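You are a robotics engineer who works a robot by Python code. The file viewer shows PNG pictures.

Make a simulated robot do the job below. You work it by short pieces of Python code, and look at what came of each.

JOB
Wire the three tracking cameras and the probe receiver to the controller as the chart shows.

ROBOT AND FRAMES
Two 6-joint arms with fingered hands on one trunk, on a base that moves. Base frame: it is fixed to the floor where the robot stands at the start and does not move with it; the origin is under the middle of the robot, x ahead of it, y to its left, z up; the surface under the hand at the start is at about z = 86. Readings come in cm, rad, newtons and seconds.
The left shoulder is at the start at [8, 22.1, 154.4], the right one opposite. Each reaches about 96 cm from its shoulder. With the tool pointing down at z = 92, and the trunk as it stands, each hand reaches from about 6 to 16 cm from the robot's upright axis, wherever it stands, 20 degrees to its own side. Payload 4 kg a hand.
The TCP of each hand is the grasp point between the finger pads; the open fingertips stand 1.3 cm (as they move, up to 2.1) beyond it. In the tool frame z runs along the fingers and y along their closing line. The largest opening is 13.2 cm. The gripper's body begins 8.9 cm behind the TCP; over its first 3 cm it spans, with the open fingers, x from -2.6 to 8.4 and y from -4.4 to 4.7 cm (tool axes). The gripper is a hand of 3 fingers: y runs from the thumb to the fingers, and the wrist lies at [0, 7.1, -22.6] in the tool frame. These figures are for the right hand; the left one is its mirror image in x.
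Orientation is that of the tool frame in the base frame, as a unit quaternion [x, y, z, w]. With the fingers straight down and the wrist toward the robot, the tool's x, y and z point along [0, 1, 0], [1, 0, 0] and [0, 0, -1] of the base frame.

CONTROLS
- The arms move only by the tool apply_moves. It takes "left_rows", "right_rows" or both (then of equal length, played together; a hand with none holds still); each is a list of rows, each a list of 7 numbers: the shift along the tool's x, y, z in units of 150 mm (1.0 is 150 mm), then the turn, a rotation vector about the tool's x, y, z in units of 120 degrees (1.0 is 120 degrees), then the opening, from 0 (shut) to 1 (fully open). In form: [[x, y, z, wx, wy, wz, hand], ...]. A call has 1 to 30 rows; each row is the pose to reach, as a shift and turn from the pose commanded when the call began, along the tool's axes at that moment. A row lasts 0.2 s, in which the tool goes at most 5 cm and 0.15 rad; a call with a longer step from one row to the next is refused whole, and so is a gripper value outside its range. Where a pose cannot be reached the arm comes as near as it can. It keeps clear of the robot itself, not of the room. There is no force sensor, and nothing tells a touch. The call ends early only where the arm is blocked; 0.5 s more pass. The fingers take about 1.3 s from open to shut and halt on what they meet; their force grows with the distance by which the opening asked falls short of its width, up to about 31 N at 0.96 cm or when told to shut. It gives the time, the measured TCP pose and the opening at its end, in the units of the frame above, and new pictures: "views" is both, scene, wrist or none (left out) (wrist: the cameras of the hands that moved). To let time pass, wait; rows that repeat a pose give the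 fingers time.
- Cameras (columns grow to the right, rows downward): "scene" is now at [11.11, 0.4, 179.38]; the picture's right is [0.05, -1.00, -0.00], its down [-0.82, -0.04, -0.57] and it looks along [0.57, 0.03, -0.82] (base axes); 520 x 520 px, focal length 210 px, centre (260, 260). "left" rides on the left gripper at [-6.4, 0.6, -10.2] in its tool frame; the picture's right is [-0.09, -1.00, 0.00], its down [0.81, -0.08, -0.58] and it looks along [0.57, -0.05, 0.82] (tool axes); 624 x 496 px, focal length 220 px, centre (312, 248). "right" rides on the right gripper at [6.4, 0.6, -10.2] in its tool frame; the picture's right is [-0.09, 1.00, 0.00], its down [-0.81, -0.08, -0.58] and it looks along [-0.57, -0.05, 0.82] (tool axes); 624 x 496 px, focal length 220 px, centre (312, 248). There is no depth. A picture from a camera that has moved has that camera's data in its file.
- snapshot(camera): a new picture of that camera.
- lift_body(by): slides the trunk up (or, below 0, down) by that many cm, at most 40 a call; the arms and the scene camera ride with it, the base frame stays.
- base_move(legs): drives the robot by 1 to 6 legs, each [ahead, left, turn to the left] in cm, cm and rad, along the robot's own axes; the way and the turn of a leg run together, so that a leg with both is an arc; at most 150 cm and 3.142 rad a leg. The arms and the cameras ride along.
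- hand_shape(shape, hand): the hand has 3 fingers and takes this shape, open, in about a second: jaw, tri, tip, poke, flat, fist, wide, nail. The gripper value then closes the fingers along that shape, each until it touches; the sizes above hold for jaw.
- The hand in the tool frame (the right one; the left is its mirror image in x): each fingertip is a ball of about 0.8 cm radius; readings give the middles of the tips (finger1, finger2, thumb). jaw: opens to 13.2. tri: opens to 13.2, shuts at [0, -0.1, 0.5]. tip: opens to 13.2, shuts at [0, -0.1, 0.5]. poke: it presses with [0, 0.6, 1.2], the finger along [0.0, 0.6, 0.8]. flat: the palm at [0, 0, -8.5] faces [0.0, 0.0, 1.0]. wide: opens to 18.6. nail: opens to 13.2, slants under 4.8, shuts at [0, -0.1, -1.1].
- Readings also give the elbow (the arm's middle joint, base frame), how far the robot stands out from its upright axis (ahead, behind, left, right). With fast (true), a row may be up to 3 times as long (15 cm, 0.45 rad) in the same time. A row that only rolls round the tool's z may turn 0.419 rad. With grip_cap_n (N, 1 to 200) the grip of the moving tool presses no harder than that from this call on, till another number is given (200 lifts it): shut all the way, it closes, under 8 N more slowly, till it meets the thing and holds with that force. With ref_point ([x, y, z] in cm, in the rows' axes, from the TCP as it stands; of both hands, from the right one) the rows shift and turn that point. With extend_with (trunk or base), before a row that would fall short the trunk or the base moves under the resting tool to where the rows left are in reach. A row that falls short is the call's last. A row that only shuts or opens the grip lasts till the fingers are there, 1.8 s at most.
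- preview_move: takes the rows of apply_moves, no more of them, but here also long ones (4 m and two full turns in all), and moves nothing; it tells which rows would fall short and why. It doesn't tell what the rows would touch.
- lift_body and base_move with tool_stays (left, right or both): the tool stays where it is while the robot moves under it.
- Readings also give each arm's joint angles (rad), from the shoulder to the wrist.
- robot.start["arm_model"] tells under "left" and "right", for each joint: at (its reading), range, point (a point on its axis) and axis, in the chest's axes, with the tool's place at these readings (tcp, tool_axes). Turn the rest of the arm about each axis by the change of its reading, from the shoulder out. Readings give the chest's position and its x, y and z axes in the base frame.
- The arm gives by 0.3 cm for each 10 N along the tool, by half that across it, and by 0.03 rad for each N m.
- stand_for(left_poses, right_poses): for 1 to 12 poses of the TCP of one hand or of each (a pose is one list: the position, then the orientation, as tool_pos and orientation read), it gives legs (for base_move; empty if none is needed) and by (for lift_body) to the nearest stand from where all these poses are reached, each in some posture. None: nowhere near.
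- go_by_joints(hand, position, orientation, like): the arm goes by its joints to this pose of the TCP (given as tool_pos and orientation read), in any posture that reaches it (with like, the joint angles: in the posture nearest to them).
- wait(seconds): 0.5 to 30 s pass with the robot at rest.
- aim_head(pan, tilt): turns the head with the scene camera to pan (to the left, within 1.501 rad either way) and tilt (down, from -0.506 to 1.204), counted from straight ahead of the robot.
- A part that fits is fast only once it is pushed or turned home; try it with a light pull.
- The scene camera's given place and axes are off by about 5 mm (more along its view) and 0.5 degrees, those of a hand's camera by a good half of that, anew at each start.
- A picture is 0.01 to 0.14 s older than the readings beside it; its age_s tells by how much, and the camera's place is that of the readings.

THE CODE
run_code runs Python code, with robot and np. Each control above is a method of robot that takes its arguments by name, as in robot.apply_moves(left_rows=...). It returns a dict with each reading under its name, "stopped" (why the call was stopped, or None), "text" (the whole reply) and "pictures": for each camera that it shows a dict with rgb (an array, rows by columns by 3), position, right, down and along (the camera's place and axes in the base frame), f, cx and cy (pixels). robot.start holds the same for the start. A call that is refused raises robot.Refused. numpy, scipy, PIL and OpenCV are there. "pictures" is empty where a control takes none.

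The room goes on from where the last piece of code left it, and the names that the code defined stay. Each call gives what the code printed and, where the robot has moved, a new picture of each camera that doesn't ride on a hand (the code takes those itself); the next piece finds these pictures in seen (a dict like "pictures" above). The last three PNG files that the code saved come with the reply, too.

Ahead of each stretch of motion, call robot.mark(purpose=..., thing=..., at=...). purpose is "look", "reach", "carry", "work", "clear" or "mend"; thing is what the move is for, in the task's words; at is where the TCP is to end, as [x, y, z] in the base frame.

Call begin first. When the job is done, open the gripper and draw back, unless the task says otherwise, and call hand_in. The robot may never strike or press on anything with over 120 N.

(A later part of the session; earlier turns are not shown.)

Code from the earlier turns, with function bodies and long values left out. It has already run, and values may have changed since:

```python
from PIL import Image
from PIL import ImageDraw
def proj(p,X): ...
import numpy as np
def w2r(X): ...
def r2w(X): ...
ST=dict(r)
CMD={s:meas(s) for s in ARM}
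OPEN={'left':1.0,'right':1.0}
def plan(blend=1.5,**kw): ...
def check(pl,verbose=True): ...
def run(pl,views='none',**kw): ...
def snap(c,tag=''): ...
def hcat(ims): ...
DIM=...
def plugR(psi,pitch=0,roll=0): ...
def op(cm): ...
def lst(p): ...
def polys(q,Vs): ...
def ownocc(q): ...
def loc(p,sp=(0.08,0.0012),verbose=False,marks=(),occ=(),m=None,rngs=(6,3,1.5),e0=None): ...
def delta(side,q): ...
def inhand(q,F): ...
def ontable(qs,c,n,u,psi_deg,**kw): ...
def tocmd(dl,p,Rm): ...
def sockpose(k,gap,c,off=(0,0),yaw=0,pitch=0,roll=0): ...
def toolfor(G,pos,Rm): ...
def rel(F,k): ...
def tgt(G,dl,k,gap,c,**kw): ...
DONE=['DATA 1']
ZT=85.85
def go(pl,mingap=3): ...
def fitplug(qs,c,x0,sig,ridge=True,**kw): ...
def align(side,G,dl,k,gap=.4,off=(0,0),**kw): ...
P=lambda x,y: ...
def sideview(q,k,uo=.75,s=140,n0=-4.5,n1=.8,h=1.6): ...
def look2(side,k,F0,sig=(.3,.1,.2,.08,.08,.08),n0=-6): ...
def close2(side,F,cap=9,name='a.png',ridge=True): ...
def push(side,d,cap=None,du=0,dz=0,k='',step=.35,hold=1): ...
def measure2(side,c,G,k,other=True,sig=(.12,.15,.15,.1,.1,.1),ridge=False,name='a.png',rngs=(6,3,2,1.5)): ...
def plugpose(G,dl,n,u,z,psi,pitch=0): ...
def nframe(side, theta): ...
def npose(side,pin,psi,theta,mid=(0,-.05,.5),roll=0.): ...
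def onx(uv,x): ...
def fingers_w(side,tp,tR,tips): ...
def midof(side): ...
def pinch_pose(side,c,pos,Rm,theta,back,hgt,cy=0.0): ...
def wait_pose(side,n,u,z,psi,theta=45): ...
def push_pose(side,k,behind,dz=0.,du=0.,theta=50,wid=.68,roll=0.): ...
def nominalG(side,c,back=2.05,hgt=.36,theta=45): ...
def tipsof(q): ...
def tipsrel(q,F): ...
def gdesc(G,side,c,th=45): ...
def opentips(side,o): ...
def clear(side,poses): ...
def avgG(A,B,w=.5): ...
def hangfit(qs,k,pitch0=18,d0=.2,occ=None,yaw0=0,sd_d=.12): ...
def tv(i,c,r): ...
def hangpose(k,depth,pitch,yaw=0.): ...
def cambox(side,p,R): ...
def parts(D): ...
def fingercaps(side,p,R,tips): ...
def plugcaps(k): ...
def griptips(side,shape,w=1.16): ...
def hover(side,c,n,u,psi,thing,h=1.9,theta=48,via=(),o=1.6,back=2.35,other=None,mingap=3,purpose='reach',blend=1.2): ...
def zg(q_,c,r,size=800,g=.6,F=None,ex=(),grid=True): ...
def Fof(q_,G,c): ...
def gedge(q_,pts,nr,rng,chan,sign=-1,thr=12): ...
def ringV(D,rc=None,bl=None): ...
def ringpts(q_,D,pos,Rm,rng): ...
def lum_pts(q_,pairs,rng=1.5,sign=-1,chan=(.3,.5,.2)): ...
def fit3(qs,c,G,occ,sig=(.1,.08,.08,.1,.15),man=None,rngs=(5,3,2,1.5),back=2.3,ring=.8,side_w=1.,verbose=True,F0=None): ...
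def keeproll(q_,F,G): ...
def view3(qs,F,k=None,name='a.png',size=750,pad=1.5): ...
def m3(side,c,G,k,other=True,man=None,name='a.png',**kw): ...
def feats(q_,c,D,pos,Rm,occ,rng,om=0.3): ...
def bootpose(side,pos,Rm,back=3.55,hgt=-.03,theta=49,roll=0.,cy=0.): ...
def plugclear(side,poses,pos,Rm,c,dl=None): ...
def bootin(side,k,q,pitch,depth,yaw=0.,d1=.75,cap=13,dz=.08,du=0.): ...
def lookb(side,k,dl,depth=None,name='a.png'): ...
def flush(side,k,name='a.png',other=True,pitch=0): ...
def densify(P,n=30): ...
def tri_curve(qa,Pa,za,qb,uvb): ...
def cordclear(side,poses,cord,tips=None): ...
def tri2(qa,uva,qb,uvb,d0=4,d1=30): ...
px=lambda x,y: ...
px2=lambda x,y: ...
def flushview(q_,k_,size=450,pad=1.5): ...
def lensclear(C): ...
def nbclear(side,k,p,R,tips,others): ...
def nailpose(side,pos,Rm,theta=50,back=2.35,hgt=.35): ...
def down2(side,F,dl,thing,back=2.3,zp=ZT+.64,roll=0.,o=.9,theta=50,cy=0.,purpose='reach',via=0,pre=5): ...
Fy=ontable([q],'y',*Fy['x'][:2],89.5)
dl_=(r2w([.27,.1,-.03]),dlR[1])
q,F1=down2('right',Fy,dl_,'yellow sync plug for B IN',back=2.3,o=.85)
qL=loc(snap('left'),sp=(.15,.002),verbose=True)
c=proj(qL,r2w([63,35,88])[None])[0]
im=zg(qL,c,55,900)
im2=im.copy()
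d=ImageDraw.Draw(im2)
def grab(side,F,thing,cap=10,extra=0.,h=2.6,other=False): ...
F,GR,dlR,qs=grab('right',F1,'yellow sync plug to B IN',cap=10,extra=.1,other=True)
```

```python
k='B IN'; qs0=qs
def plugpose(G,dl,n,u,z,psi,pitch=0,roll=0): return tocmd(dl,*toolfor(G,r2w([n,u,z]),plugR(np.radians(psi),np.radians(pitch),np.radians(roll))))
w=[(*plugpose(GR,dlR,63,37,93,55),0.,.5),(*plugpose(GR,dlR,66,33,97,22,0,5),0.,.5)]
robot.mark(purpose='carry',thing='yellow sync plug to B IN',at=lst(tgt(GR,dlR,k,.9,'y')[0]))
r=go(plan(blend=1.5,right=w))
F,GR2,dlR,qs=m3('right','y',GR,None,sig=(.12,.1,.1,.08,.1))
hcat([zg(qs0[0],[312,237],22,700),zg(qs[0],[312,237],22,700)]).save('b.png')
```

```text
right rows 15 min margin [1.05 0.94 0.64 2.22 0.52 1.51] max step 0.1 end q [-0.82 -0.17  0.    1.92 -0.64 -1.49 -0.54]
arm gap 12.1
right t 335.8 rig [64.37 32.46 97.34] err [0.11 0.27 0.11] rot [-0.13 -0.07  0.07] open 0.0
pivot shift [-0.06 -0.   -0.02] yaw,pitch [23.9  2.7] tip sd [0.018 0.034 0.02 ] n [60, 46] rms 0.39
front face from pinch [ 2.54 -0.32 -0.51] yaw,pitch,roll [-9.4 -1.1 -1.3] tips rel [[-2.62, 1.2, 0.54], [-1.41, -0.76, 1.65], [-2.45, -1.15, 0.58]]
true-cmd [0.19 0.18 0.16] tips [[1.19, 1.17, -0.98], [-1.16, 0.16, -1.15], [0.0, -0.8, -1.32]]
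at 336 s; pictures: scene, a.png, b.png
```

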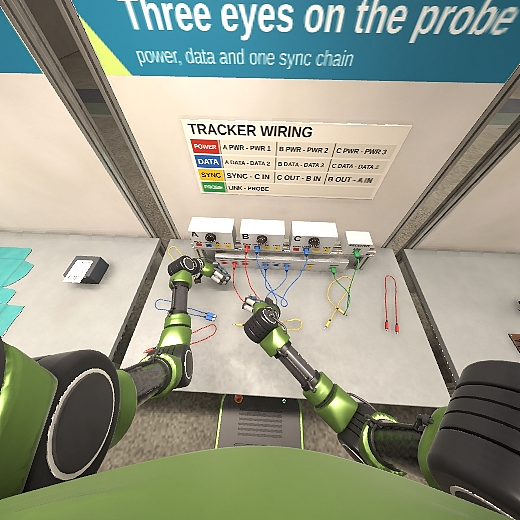

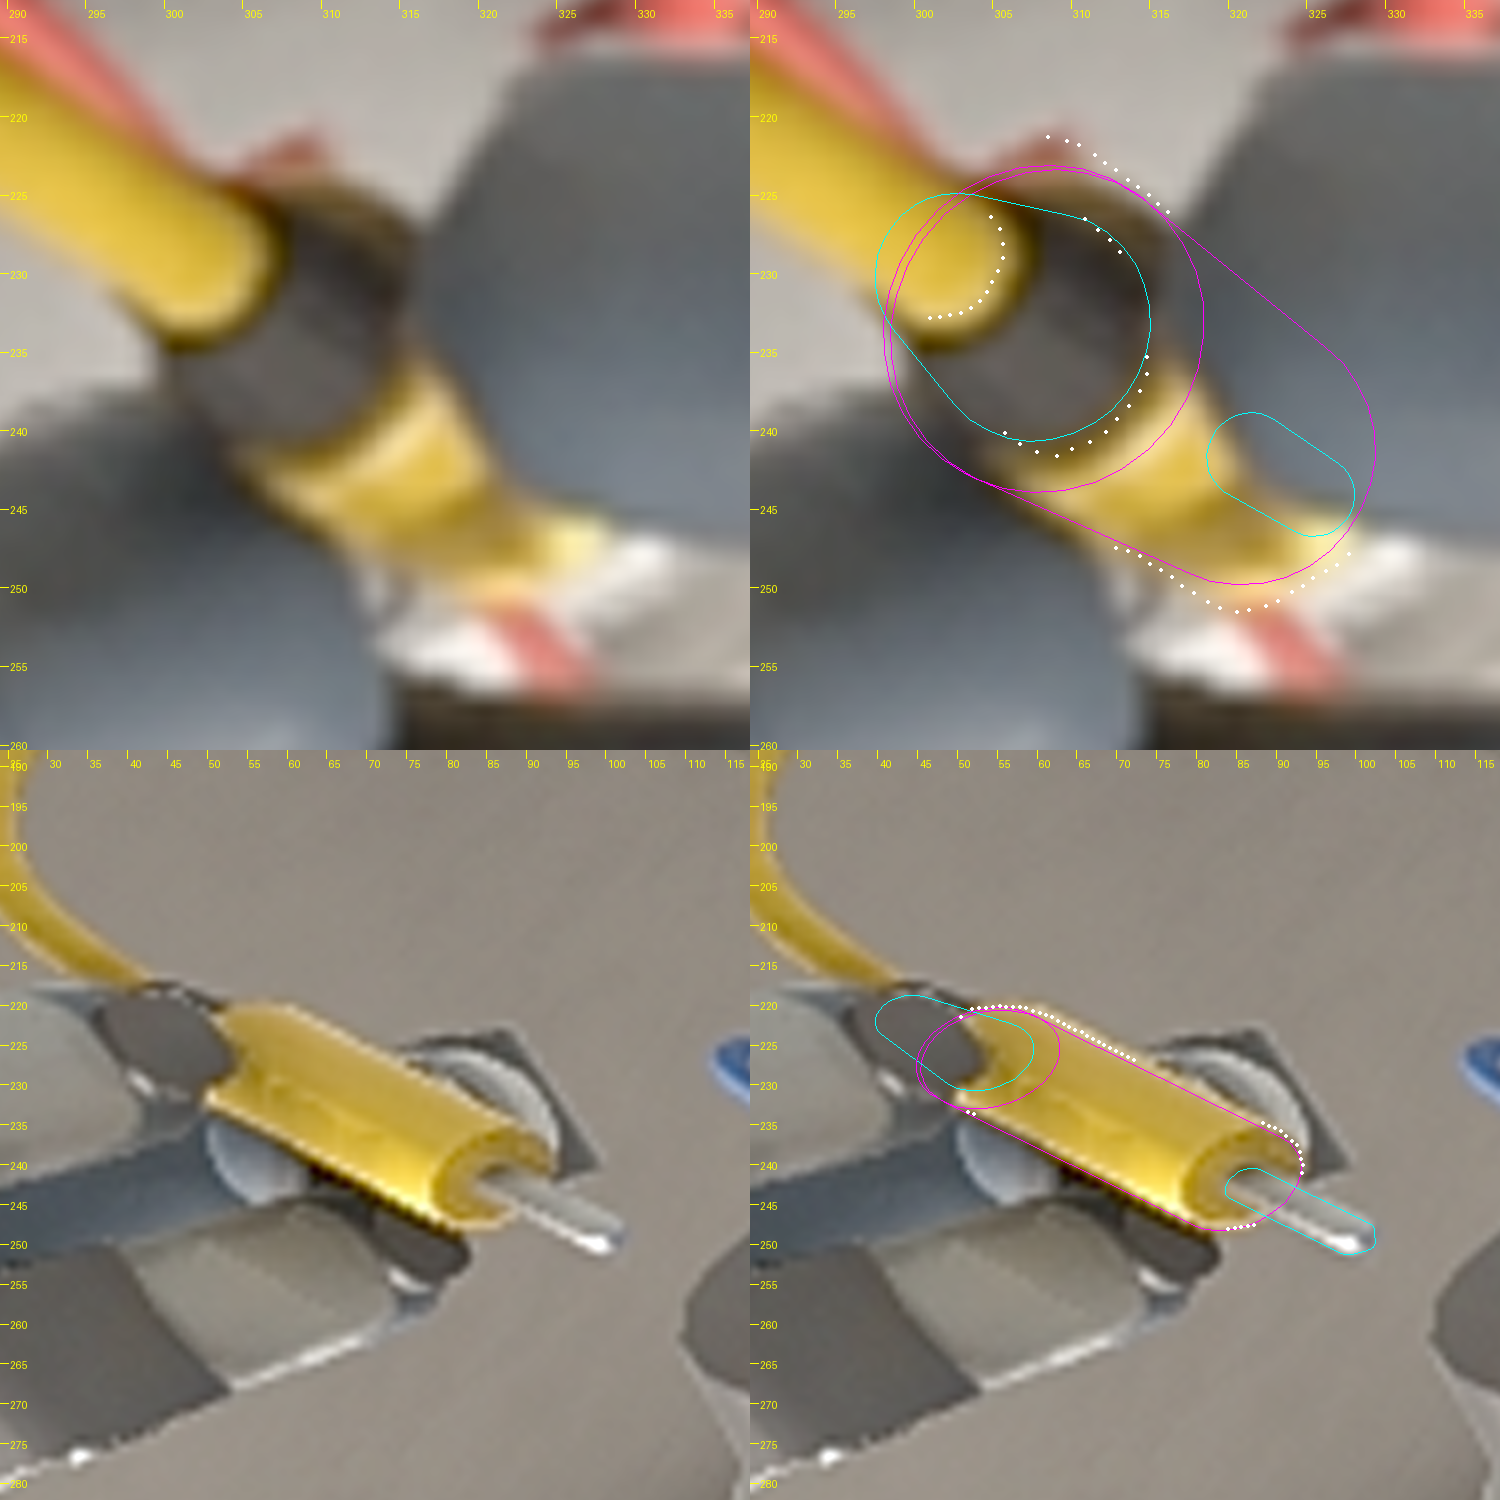

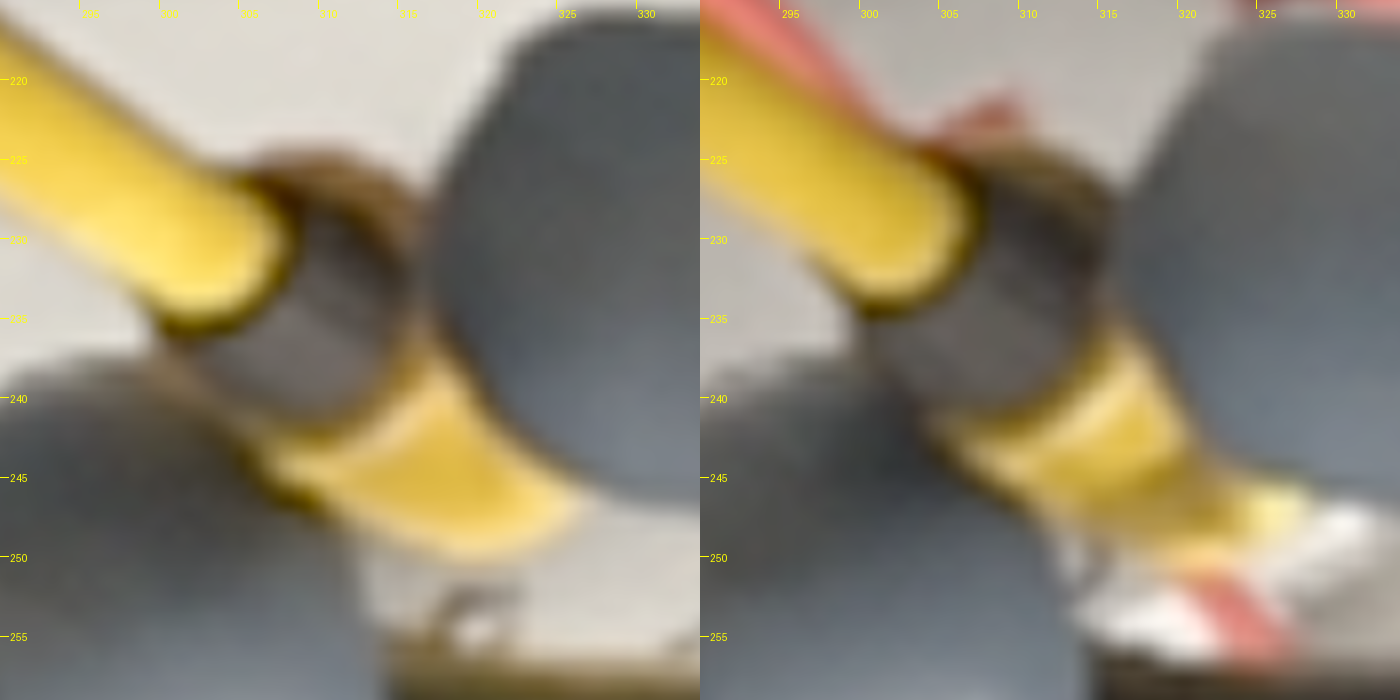

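```python
RO=np.radians(12)
print(nbclear('right',k,*toolfor(GR2,*sockpose(k,-.6,'y',roll=RO)),ST['right_fingertips'],DONE))
w=[(*plugpose(GR2,dlR,72,29.5,102.8,8,0,10),0.,.55),(*tgt(GR2,dlR,k,2.6,'y',roll=RO),0.,.55),(*tgt(GR2,dlR,k,.8,'y',roll=RO),0.,.25)]
r=go(plan(blend=1.5,right=w))
F,GR3,dlR,qs=m3('right','y',GR2,k,sig=(.08,.08,.08,.06,.08))
```

```text
({'B PWR': [4.63, 4.98], 'B DATA': [1.0, 1.57]}, 'panel', 1.25, 'lens', 0.38)
right rows 12 min margin [1.06 1.   0.6  2.23 0.29 2.46] max step 0.06 end q [-0.51  0.25  0.    1.63 -0.53 -1.65 -0.49]
arm gap 12.7
right t 338.7 rig [ 82.75  27.5  102.98] err [ 0.29 -0.1   0.15] rot [-0.01 -0.3  -0.18] open 0.0
pivot shift [-0.07  0.02  0.02] yaw,pitch [-0.4  4.6] tip sd [0.024 0.04  0.027] n [39, 40] rms 0.23
tip-socket [-0.84 -0.37  0.3 ] ypr [-0.4  4.6  0. ] | if unmoved in hand [-0.77 -0.38  0.01]
front face from pinch [ 2.48 -0.25 -0.32] yaw,pitch,roll [-8.6  3.1 -1.3] tips rel [[-2.51, 1.1, 0.68], [-1.23, -0.99, 1.43], [-2.35, -1.23, 0.4]]
true-cmd [ 0.22 -0.18  0.15] tips [[1.19, 1.17, -0.98], [-1.16, 0.16, -1.15], [0.0, -0.8, -1.32]]
at 339 s; pictures: scene, a.png
```

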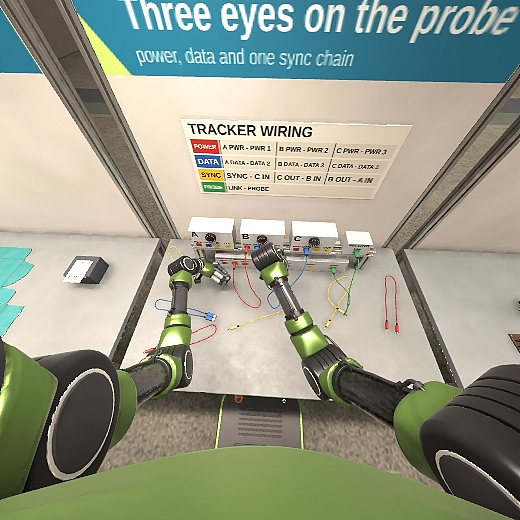

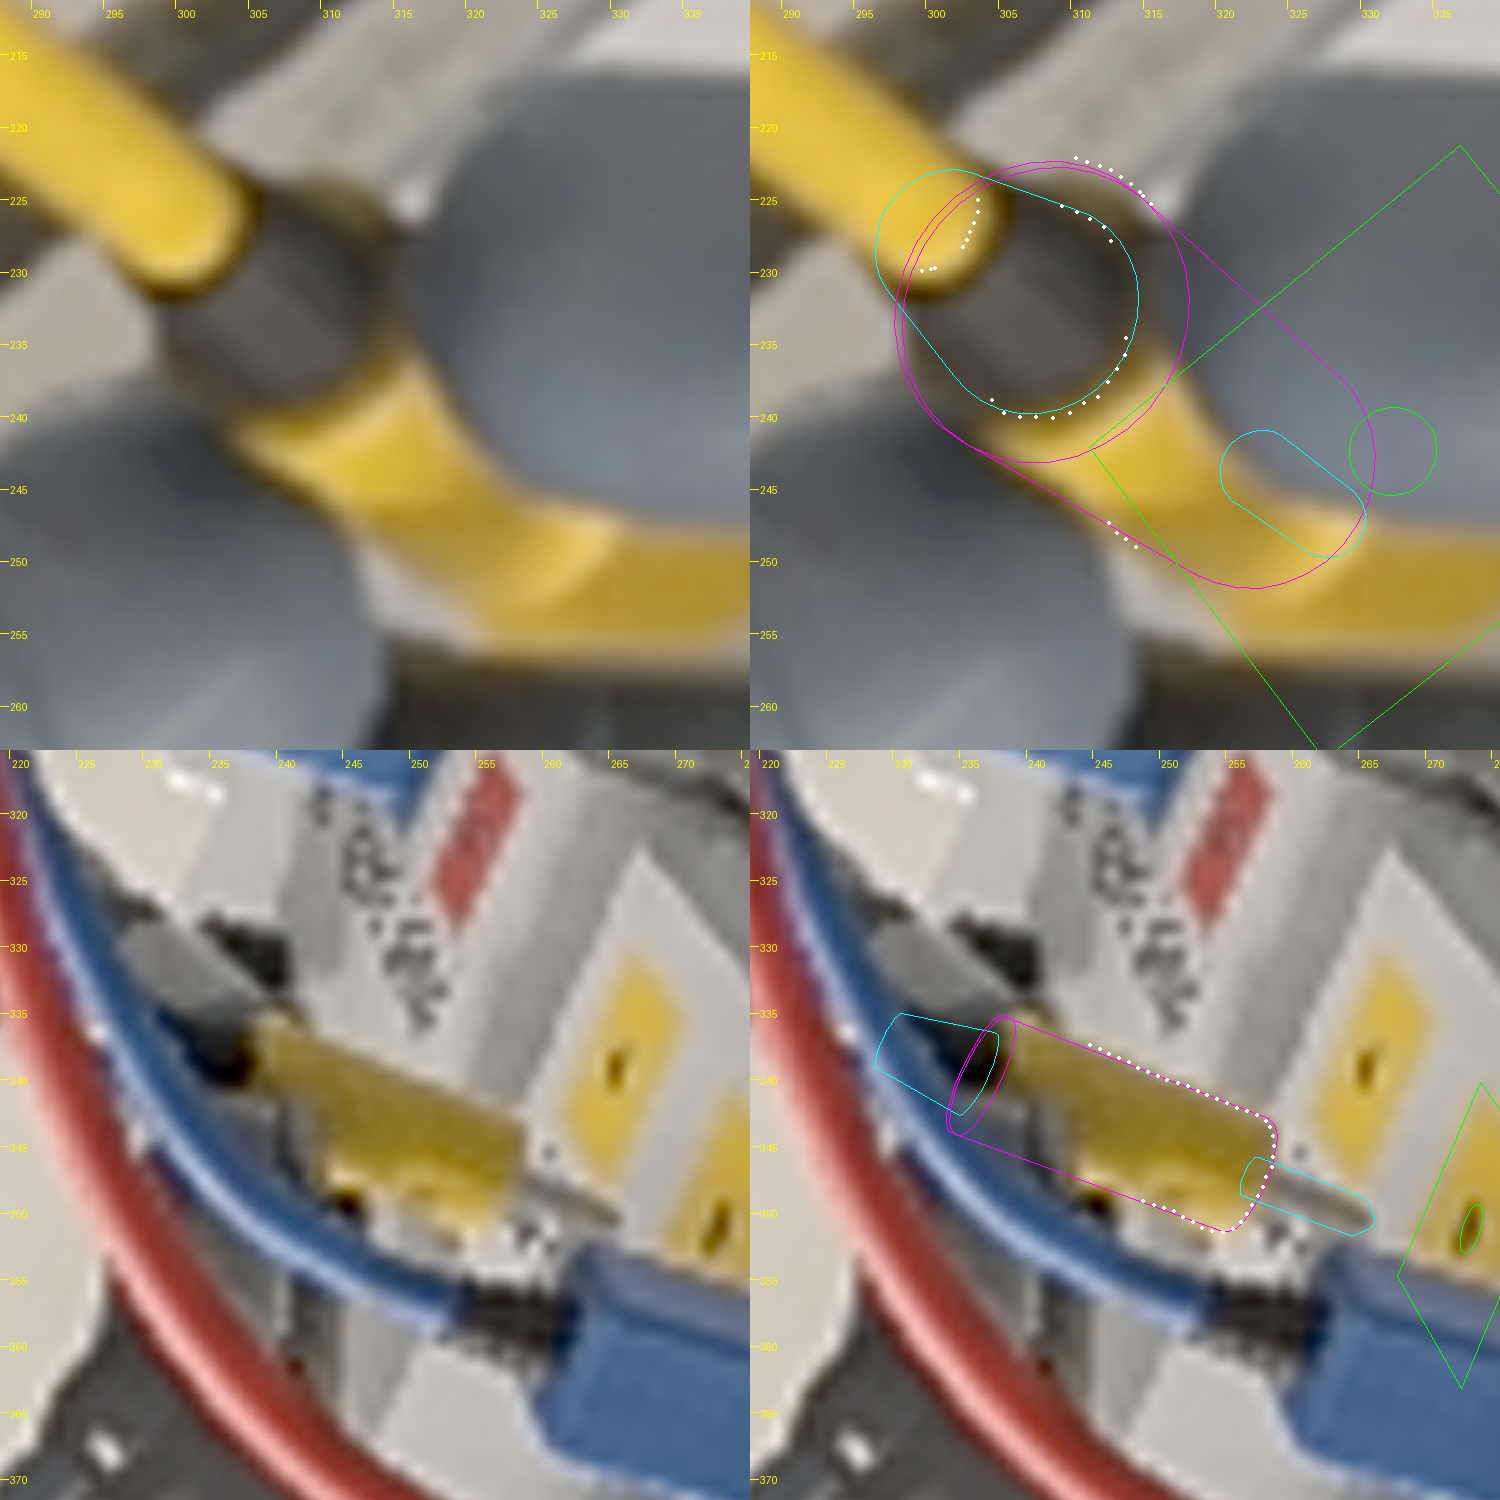

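```python
import inspect
a_=tgt(GR3,dlR,k,.25,'y',roll=RO,pitch=np.radians(2))
tips=[ST['right_fingertips'][n_] for n_ in ('finger1','finger2','thumb')] if isinstance(ST['right_fingertips'],dict) else ST['right_fingertips']
print(nbclear('right',k,a_[0]+dlR[0],a_[1],tips,DONE))
robot.mark(purpose='carry',thing='yellow cord plug to B IN',at=lst(a_[0]))
align('right',GR3,dlR,k,gap=.25,roll=RO,pitch=np.radians(2))
F,GR4,dlR,qs=m3('right','y',GR3,k)
```

```text
({'B PWR': [4.75, 4.93], 'B DATA': [1.23, 1.42]}, 'panel', 1.9, 'lens', 1.01)
right t 339.7 rig [ 83.09  27.95 102.68] err [ 0.04 -0.    0.02] rot [ 0.05 -0.04 -0.25] open 0.0
pivot shift [ 0.07 -0.04 -0.  ] yaw,pitch [-3.7  4. ] tip sd [0.036 0.074 0.033] n [37, 26] rms 0.26
tip-socket [-0.26 -0.14  0.06] ypr [-3.7  4.   0. ] | if unmoved in hand [-0.31  0.14 -0.08]
front face from pinch [ 2.51 -0.42 -0.19] yaw,pitch,roll [-11.8   6.1  -1. ] tips rel [[-2.63, 1.12, 0.71], [-1.19, -0.88, 1.39], [-2.32, -1.19, 0.4]]
true-cmd [ 0.16 -0.05  0.08] tips [[1.19, 1.17, -0.98], [-1.16, 0.16, -1.15], [0.0, -0.8, -1.32]]
at 340 s; pictures: scene, a.png
```

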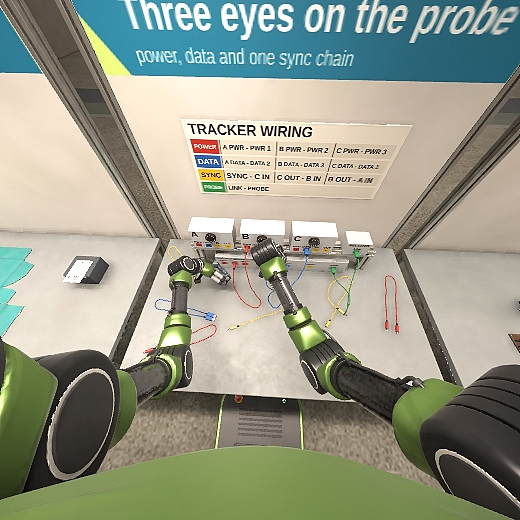

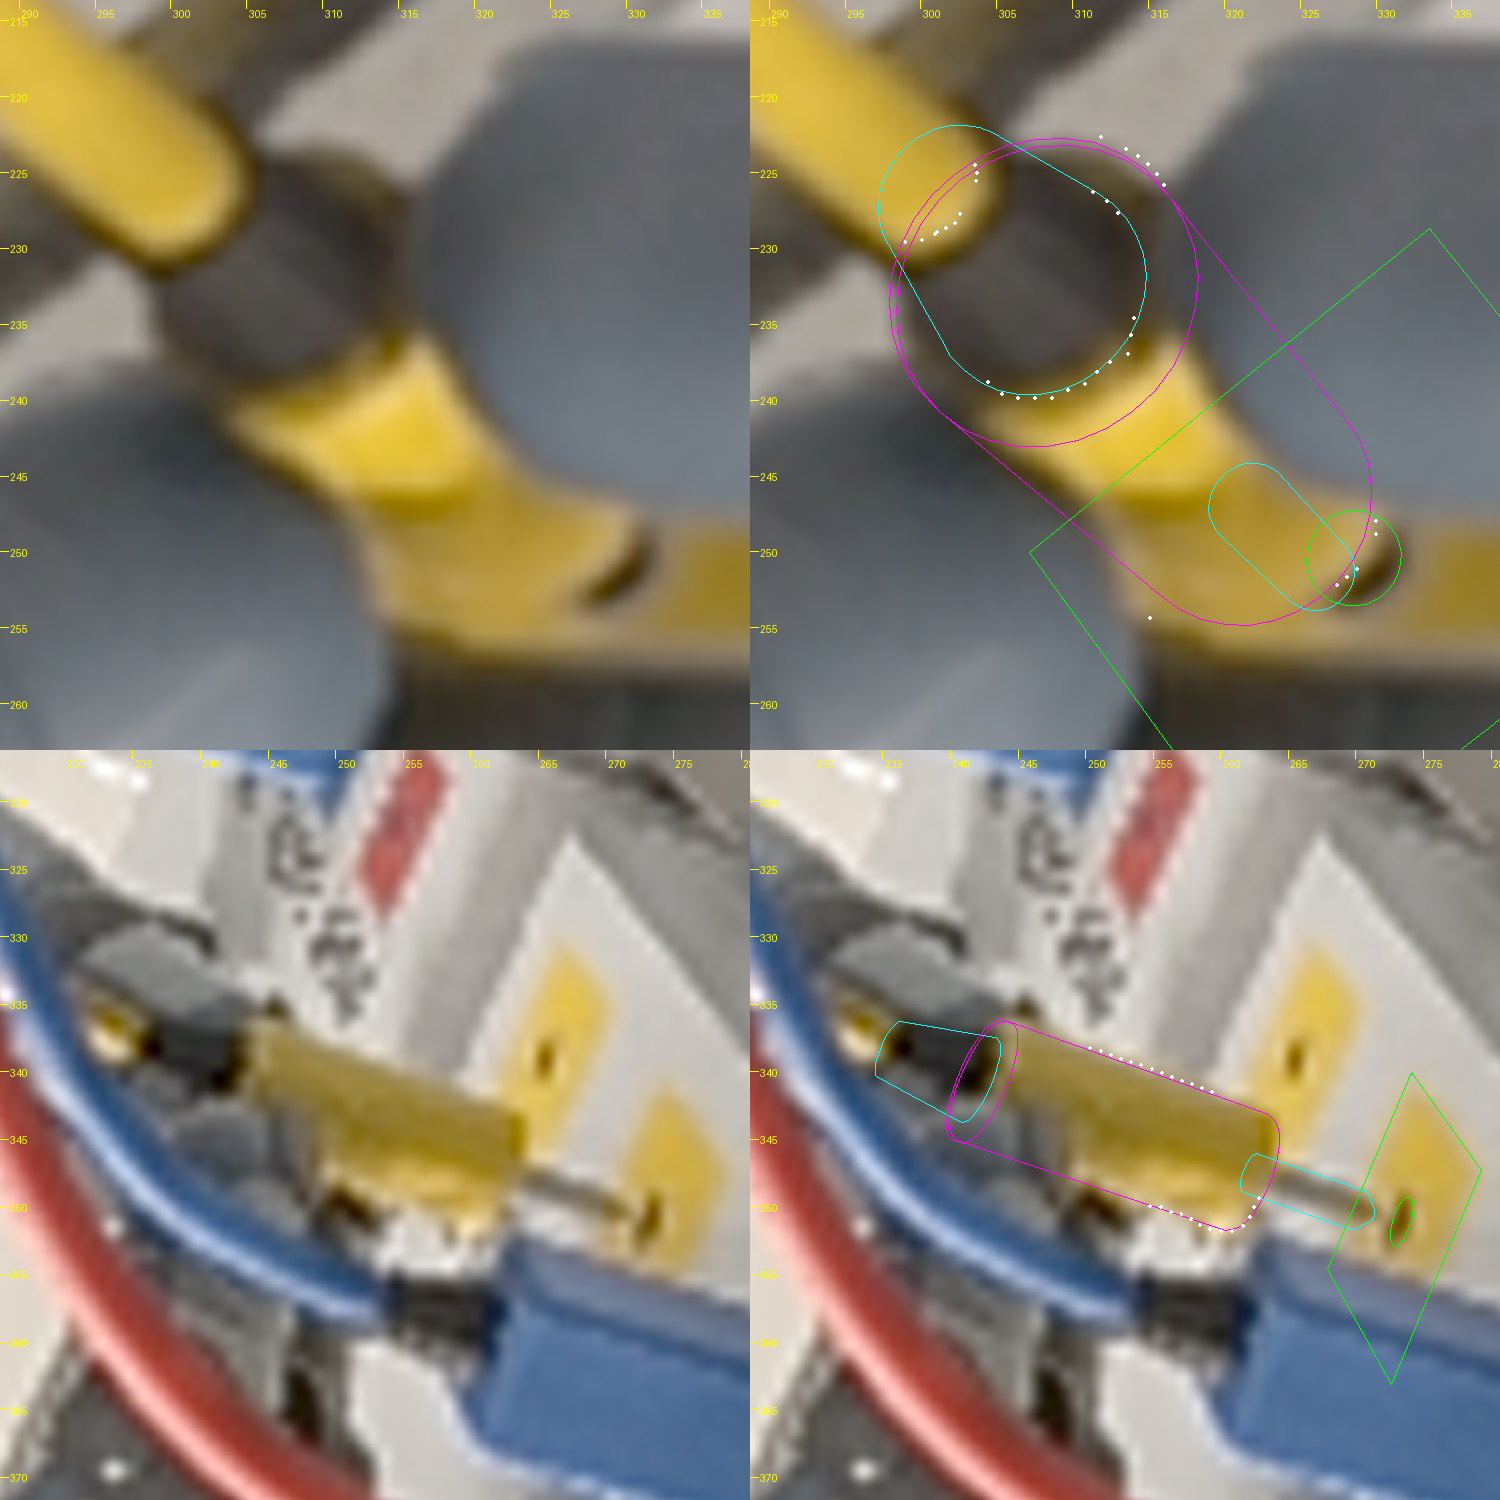

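```python
q=qs[0]
def enh(q,c_,r,size=750,ch=None):
    im=zg(q,c_,r,size,grid=False); a=np.array(im).astype(float)
    g=a[...,2] if ch=='b' else a.sum(2)/3
    lo,hi=np.percentile(g[size//3:,size//3:],[25,92]); g=np.clip((g-lo)/(hi-lo),0,1)*255
    return Image.fromarray(np.dstack([g]*3).astype(np.uint8))
hcat([zg(q,np.array([321.,248]),15,750),enh(q,np.array([321.,248]),15)]).save('a.png')
np.set_printoptions(linewidth=220)
print(q['rgb'][244:260,311:335].astype(int).sum(2)//3)
```

```text
[[129 123 126 128 127 130 127 120 108  94  91  78  70  66  66  69  72  74  76  78  79  79  77  79]
 [116 106 110 113 114 118 112  98  89  84  83  76  77  73  72  71  70  72  74  76  77  78  77  79]
 [ 75  75  68  67  69  71  71  70  73  79  79  73  76  79  83  86  84  84  82  78  75  75  77  79]
 [ 55  71  62  57  56  60  61  69  73  79  80  76  78  80  85  90  98 107 106  88  77  77  81  79]
 [ 50  66  69  65  65  71  74  76  78  83  83  81  81  85  89  93 101 108 108  72  59  73  79  79]
 [ 48  65  84  77  71  74  77  80  84  84  86  85  87  91  93  97 107 111  97  51  41  69  75  73]
 [ 49  64  91  92  82  79  81  83  85  88  87  89  91  95  99 104 111 102  67  26  34  66  73  70]
 [ 51  60  86  93  89  85  88  92  93  92  92  93  97 101 104 105  94  64  23  16  46  67  72  69]
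 [ 56  61  81  93  88  83  86  97  98  97  97  97 101 102  97  83  54  22  19  41  67  72  71  69]
 [ 58  63  79  93  88  83  82  86  91  94  96  96  98  95  87  75  51  43  57  70  73  73  70  69]
 [ 63  62  64  66  66  74  77  83  90  94  95  95  91  91  93  93  85  79  78  76  75  72  70  69]
 [ 65  66  64  44  36  40  43  55  77  86  89  90  89  89  94  96  94  89  83  80  78  74  74  75]
 [ 66  68  65  44  32  31  31  33  44  52  54  59  60  62  65  65  68  66  66  67  69  69  70  71]
 [ 69  68  64  38  24  25  25  26  25  25  26  28  31  32  36  41  42  43  45  45  48  51  50  52]
 [ 72  71  66  37  16  19  18  19  18  19  19  20  19  19  23  23  25  25  25  23  25  25  27  29]
 [ 73  72  62  33  13  15  14  15  16  16  18  18  18  20  18  18  19  19  22  18  16  17  19  21]]
at 340 s; pictures: a.png
```

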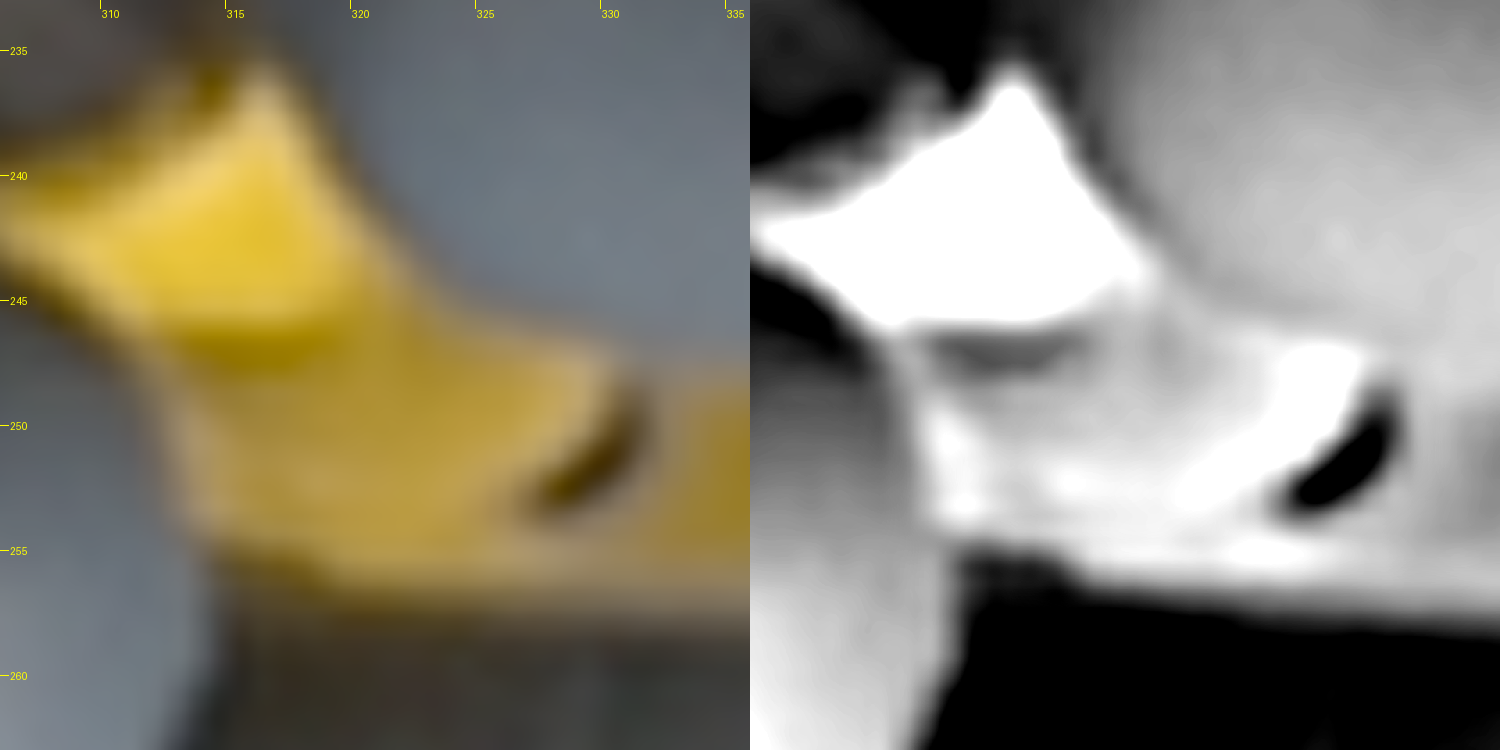

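```python
man=[(0,'body',[(330.3,248.6),(328.6,250.6),(326.8,252.2),(324.5,253.5),(321.5,254.0),(318.5,253.5)],.35)]
occ=[ownocc(qs[0]),ownocc(qs[0])+ownocc(qs[1])]
for G_ in (GR3,GR4):
    F=fit3(qs,'y',G_,occ,man=man); print(*rel(F,k))
GR4=keeproll(qs[0],F,GR3); print(*gdesc(GR4,'right','y'),tipsrel(qs[0],F).round(2).tolist()); view3(qs,F,k)
```

```text
pivot shift [ 0.07 -0.03 -0.01] yaw,pitch [-2.3  3.8] tip sd [0.033 0.028 0.015] n [45, 27] rms 0.24
tip-socket [-0.25 -0.04  0.04] ypr [-2.3  3.8  0. ]
pivot shift [ 0.01  0.01 -0.01] yaw,pitch [-2.6  3.8] tip sd [0.031 0.026 0.016] n [43, 27] rms 0.34
tip-socket [-0.24 -0.06  0.04] ypr [-2.6  3.8 -0. ]
front face from pinch [ 2.53 -0.37 -0.22] yaw,pitch,roll [-10.7   5.7  -1.1] [[-2.62, 1.12, 0.71], [-1.21, -0.91, 1.4], [-2.36, -1.21, 0.41]]
at 340 s; pictures: a.png
```

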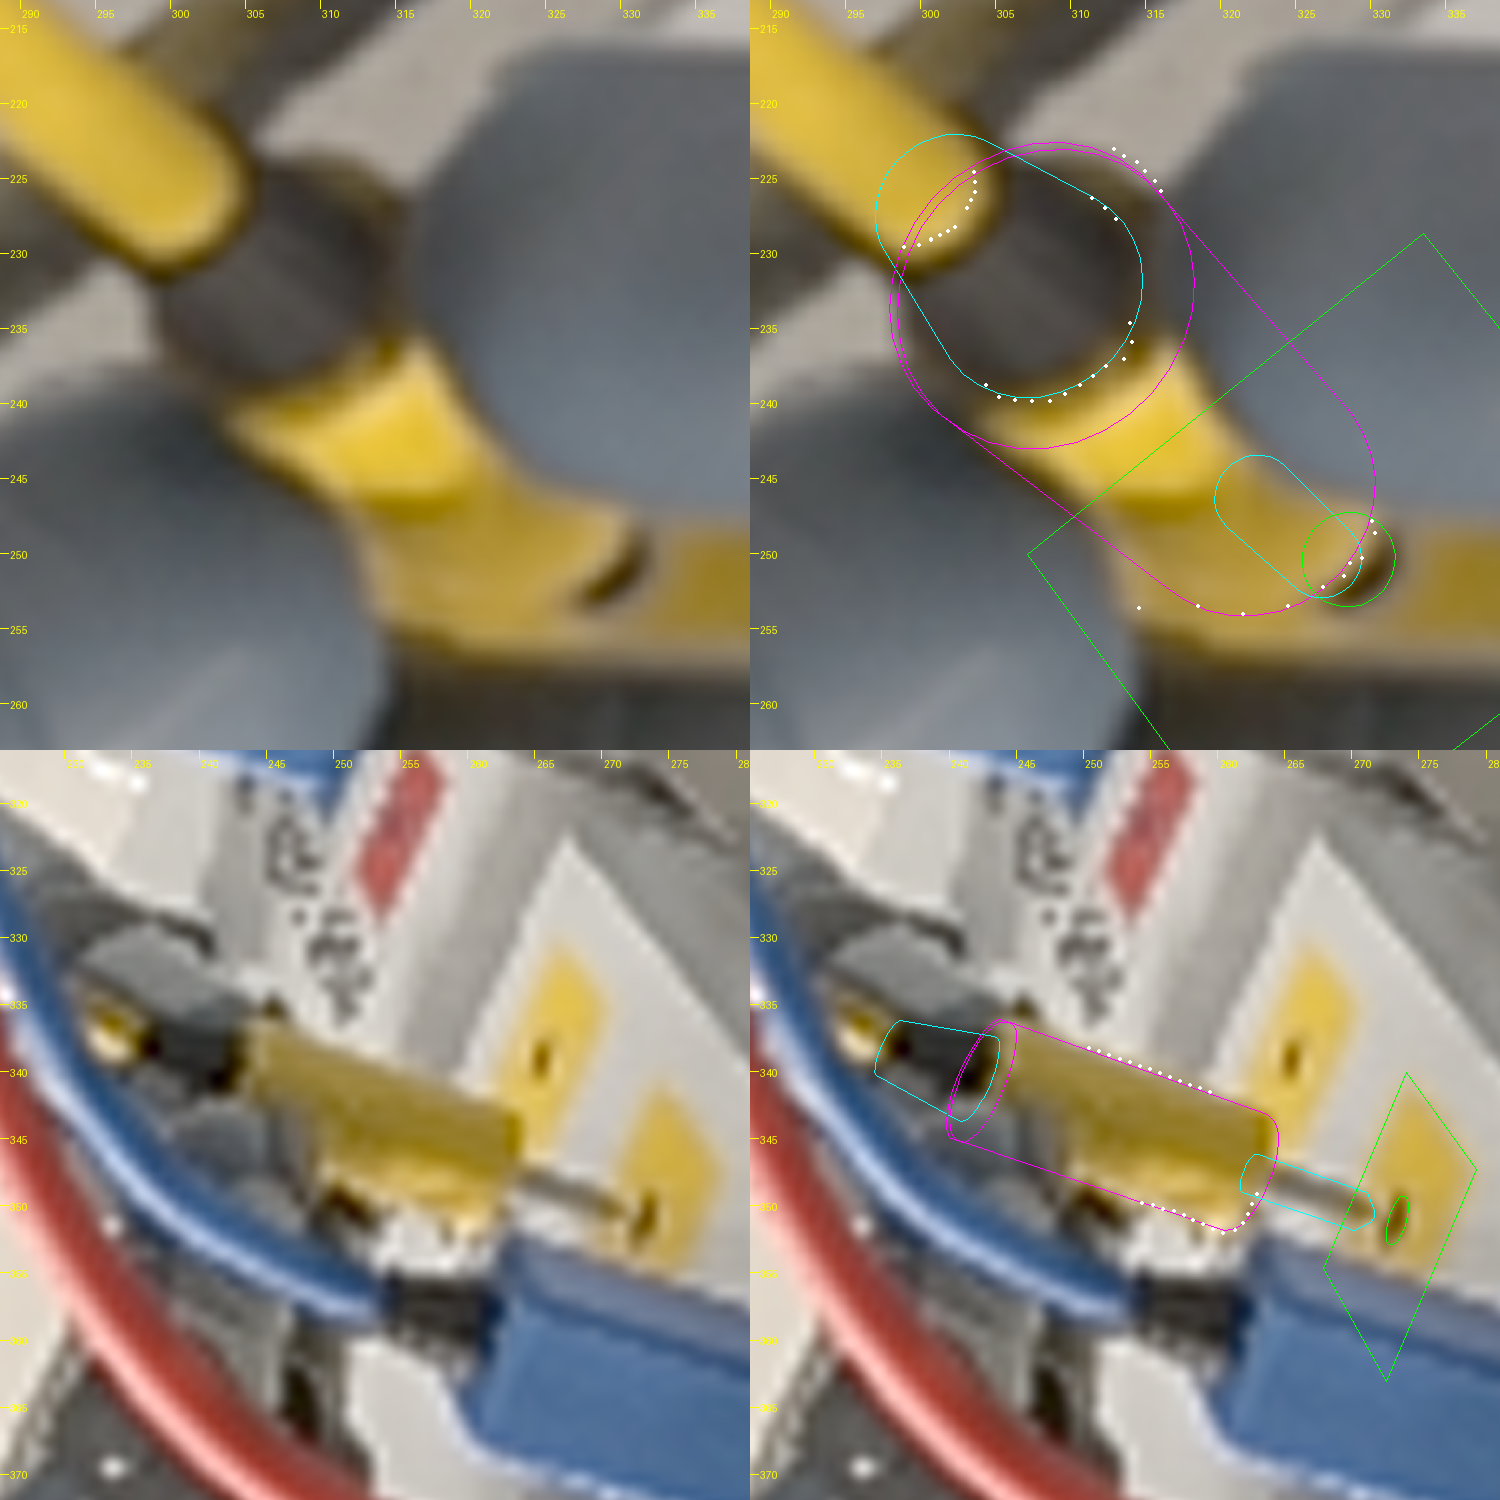

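```python
push('right',.9,du=.04,dz=-.02,k=k,step=.23)
F,G_,d_,qs=m3('right','y',GR4,k,sig=(.3,.08,.08,.1,.15)); print('lag',w2r(d_[0]-dlR[0]).round(2))
```

```text
right t 341.0 rig [ 84.2   28.03 102.78] err [0.24 0.04 0.14] rot [ 0.14 -0.16 -0.22] open 0.0
pivot shift [-0.43  0.05 -0.2 ] yaw,pitch [-6.6  7.1] tip sd [0.029 0.066 0.032] n [67, 19] rms 0.33
tip-socket [ 0.29 -0.27  0.05] ypr [-6.6  7.1 -0. ] | if unmoved in hand [ 0.76 -0.07  0.04]
front face from pinch [ 2.06 -0.42 -0.27] yaw,pitch,roll [-13.9   9.9  -0.7] tips rel [[-2.21, 0.91, 0.95], [-0.62, -0.84, 1.48], [-1.72, -1.19, 0.47]]
true-cmd [ 0.26 -0.1   0.1 ] tips [[1.1, 1.05, -1.1], [-1.16, 0.16, -1.15], [-0.02, -0.81, -1.21]]
lag [ 0.11 -0.05  0.02]
at 341 s; pictures: scene, a.png
```

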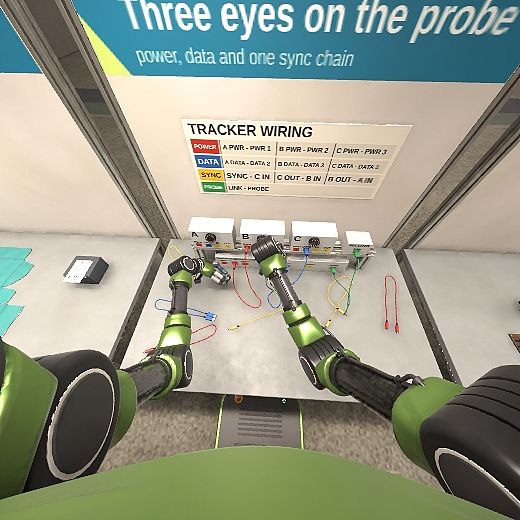

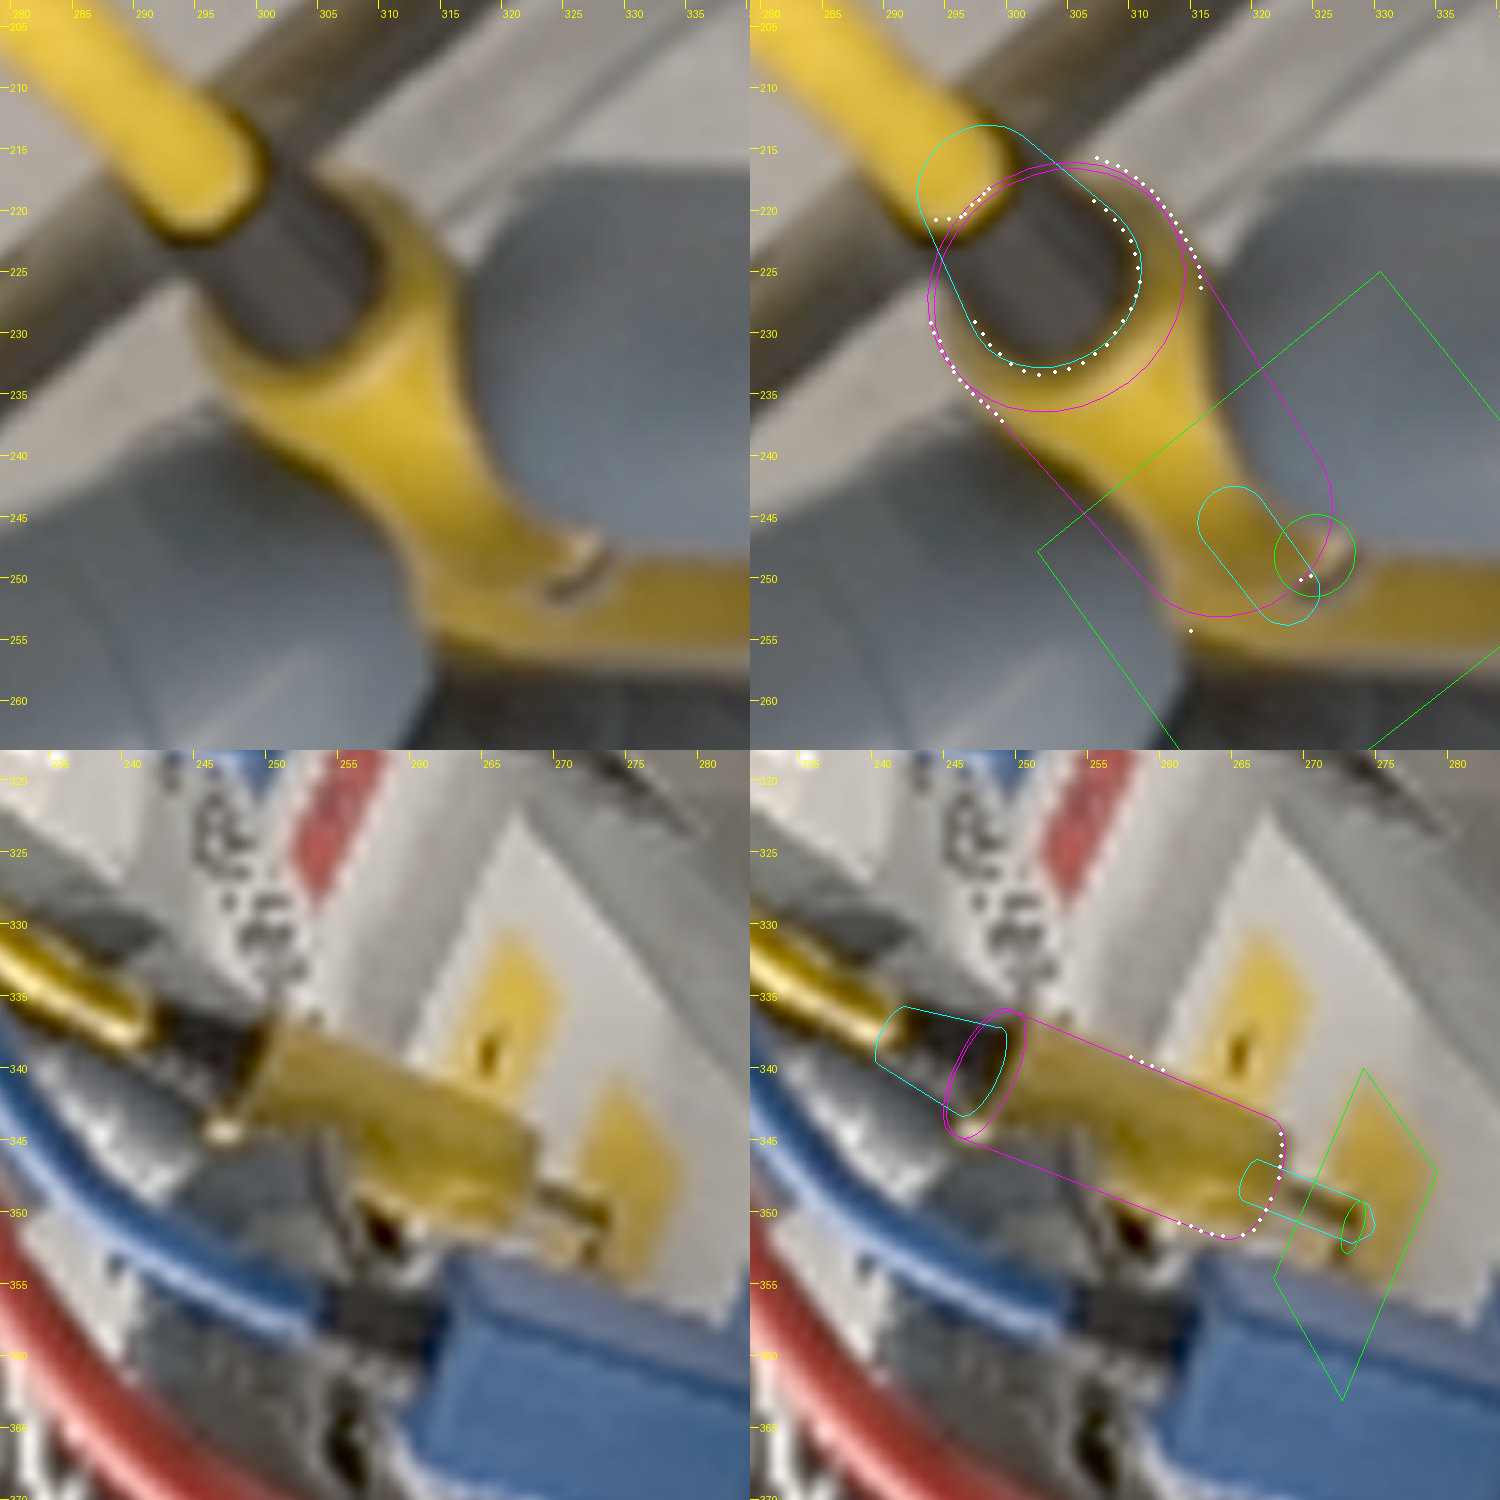

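```python
occ=[ownocc(qs[0]),ownocc(qs[0])+ownocc(qs[1])]
Fh=hangfit(qs,k,6,.35,occ=occ)
p0,R0=CMD['right']; robot.mark(purpose='reach',thing='boot of the yellow plug in B IN',at=lst(p0+r2w([-2.,0,-.6])))
run({'right':[(p0,R0,op(1.3))]})
q=loc(snap('right'),sp=(.15,.002)); q2=loc(snap('left'),sp=(.15,.002),occ=ownocc(q)); occ=[ownocc(q),ownocc(q)+ownocc(q2)]
Fh=hangfit([q,q2],k,12,.35,occ=occ); view3([q,q2],Fh,k); print(tipsrel(q,Fh).round(2).tolist(),ST['right_fingertips'])
```

```text
y mid [ 83.9   28.26 102.46] ypr [-3.3  5.8  0. ] sd [0.03 0.01 0.01] [0.4 0.5 0. ] n [57, 19] rms 0.29 bias [-0.1   0.09] bw 0.72
('tip-socket', array([ 0.27, -0.03, -0.01]), 'ypr', array([-3.3,  5.8,  0. ]))
right t 342.9 rig [ 84.03  27.84 102.64] err [ 0.07 -0.15 -0.  ] rot [-0.12 -0.02 -0.15] open 1.39
y mid [ 83.96  28.24 102.4 ] ypr [-3.   7.7  0. ] sd [0.02 0.01 0.01] [0.3 0.4 0. ] n [84, 36] rms 0.37 bias [-0.16  0.06] bw 0.75
('tip-socket', array([ 0.31, -0.03,  0.02]), 'ypr', array([-3. ,  7.7,  0. ]))
[[-2.3, 1.24, 1.04], [-0.56, -0.06, 1.96], [-2.14, -1.85, 0.03]] [[1.2, 1.48, -1.1], [-1.15, 1.3, -1.17], [0.0, -1.5, -1.17]]
at 343 s; pictures: scene, a.png
```

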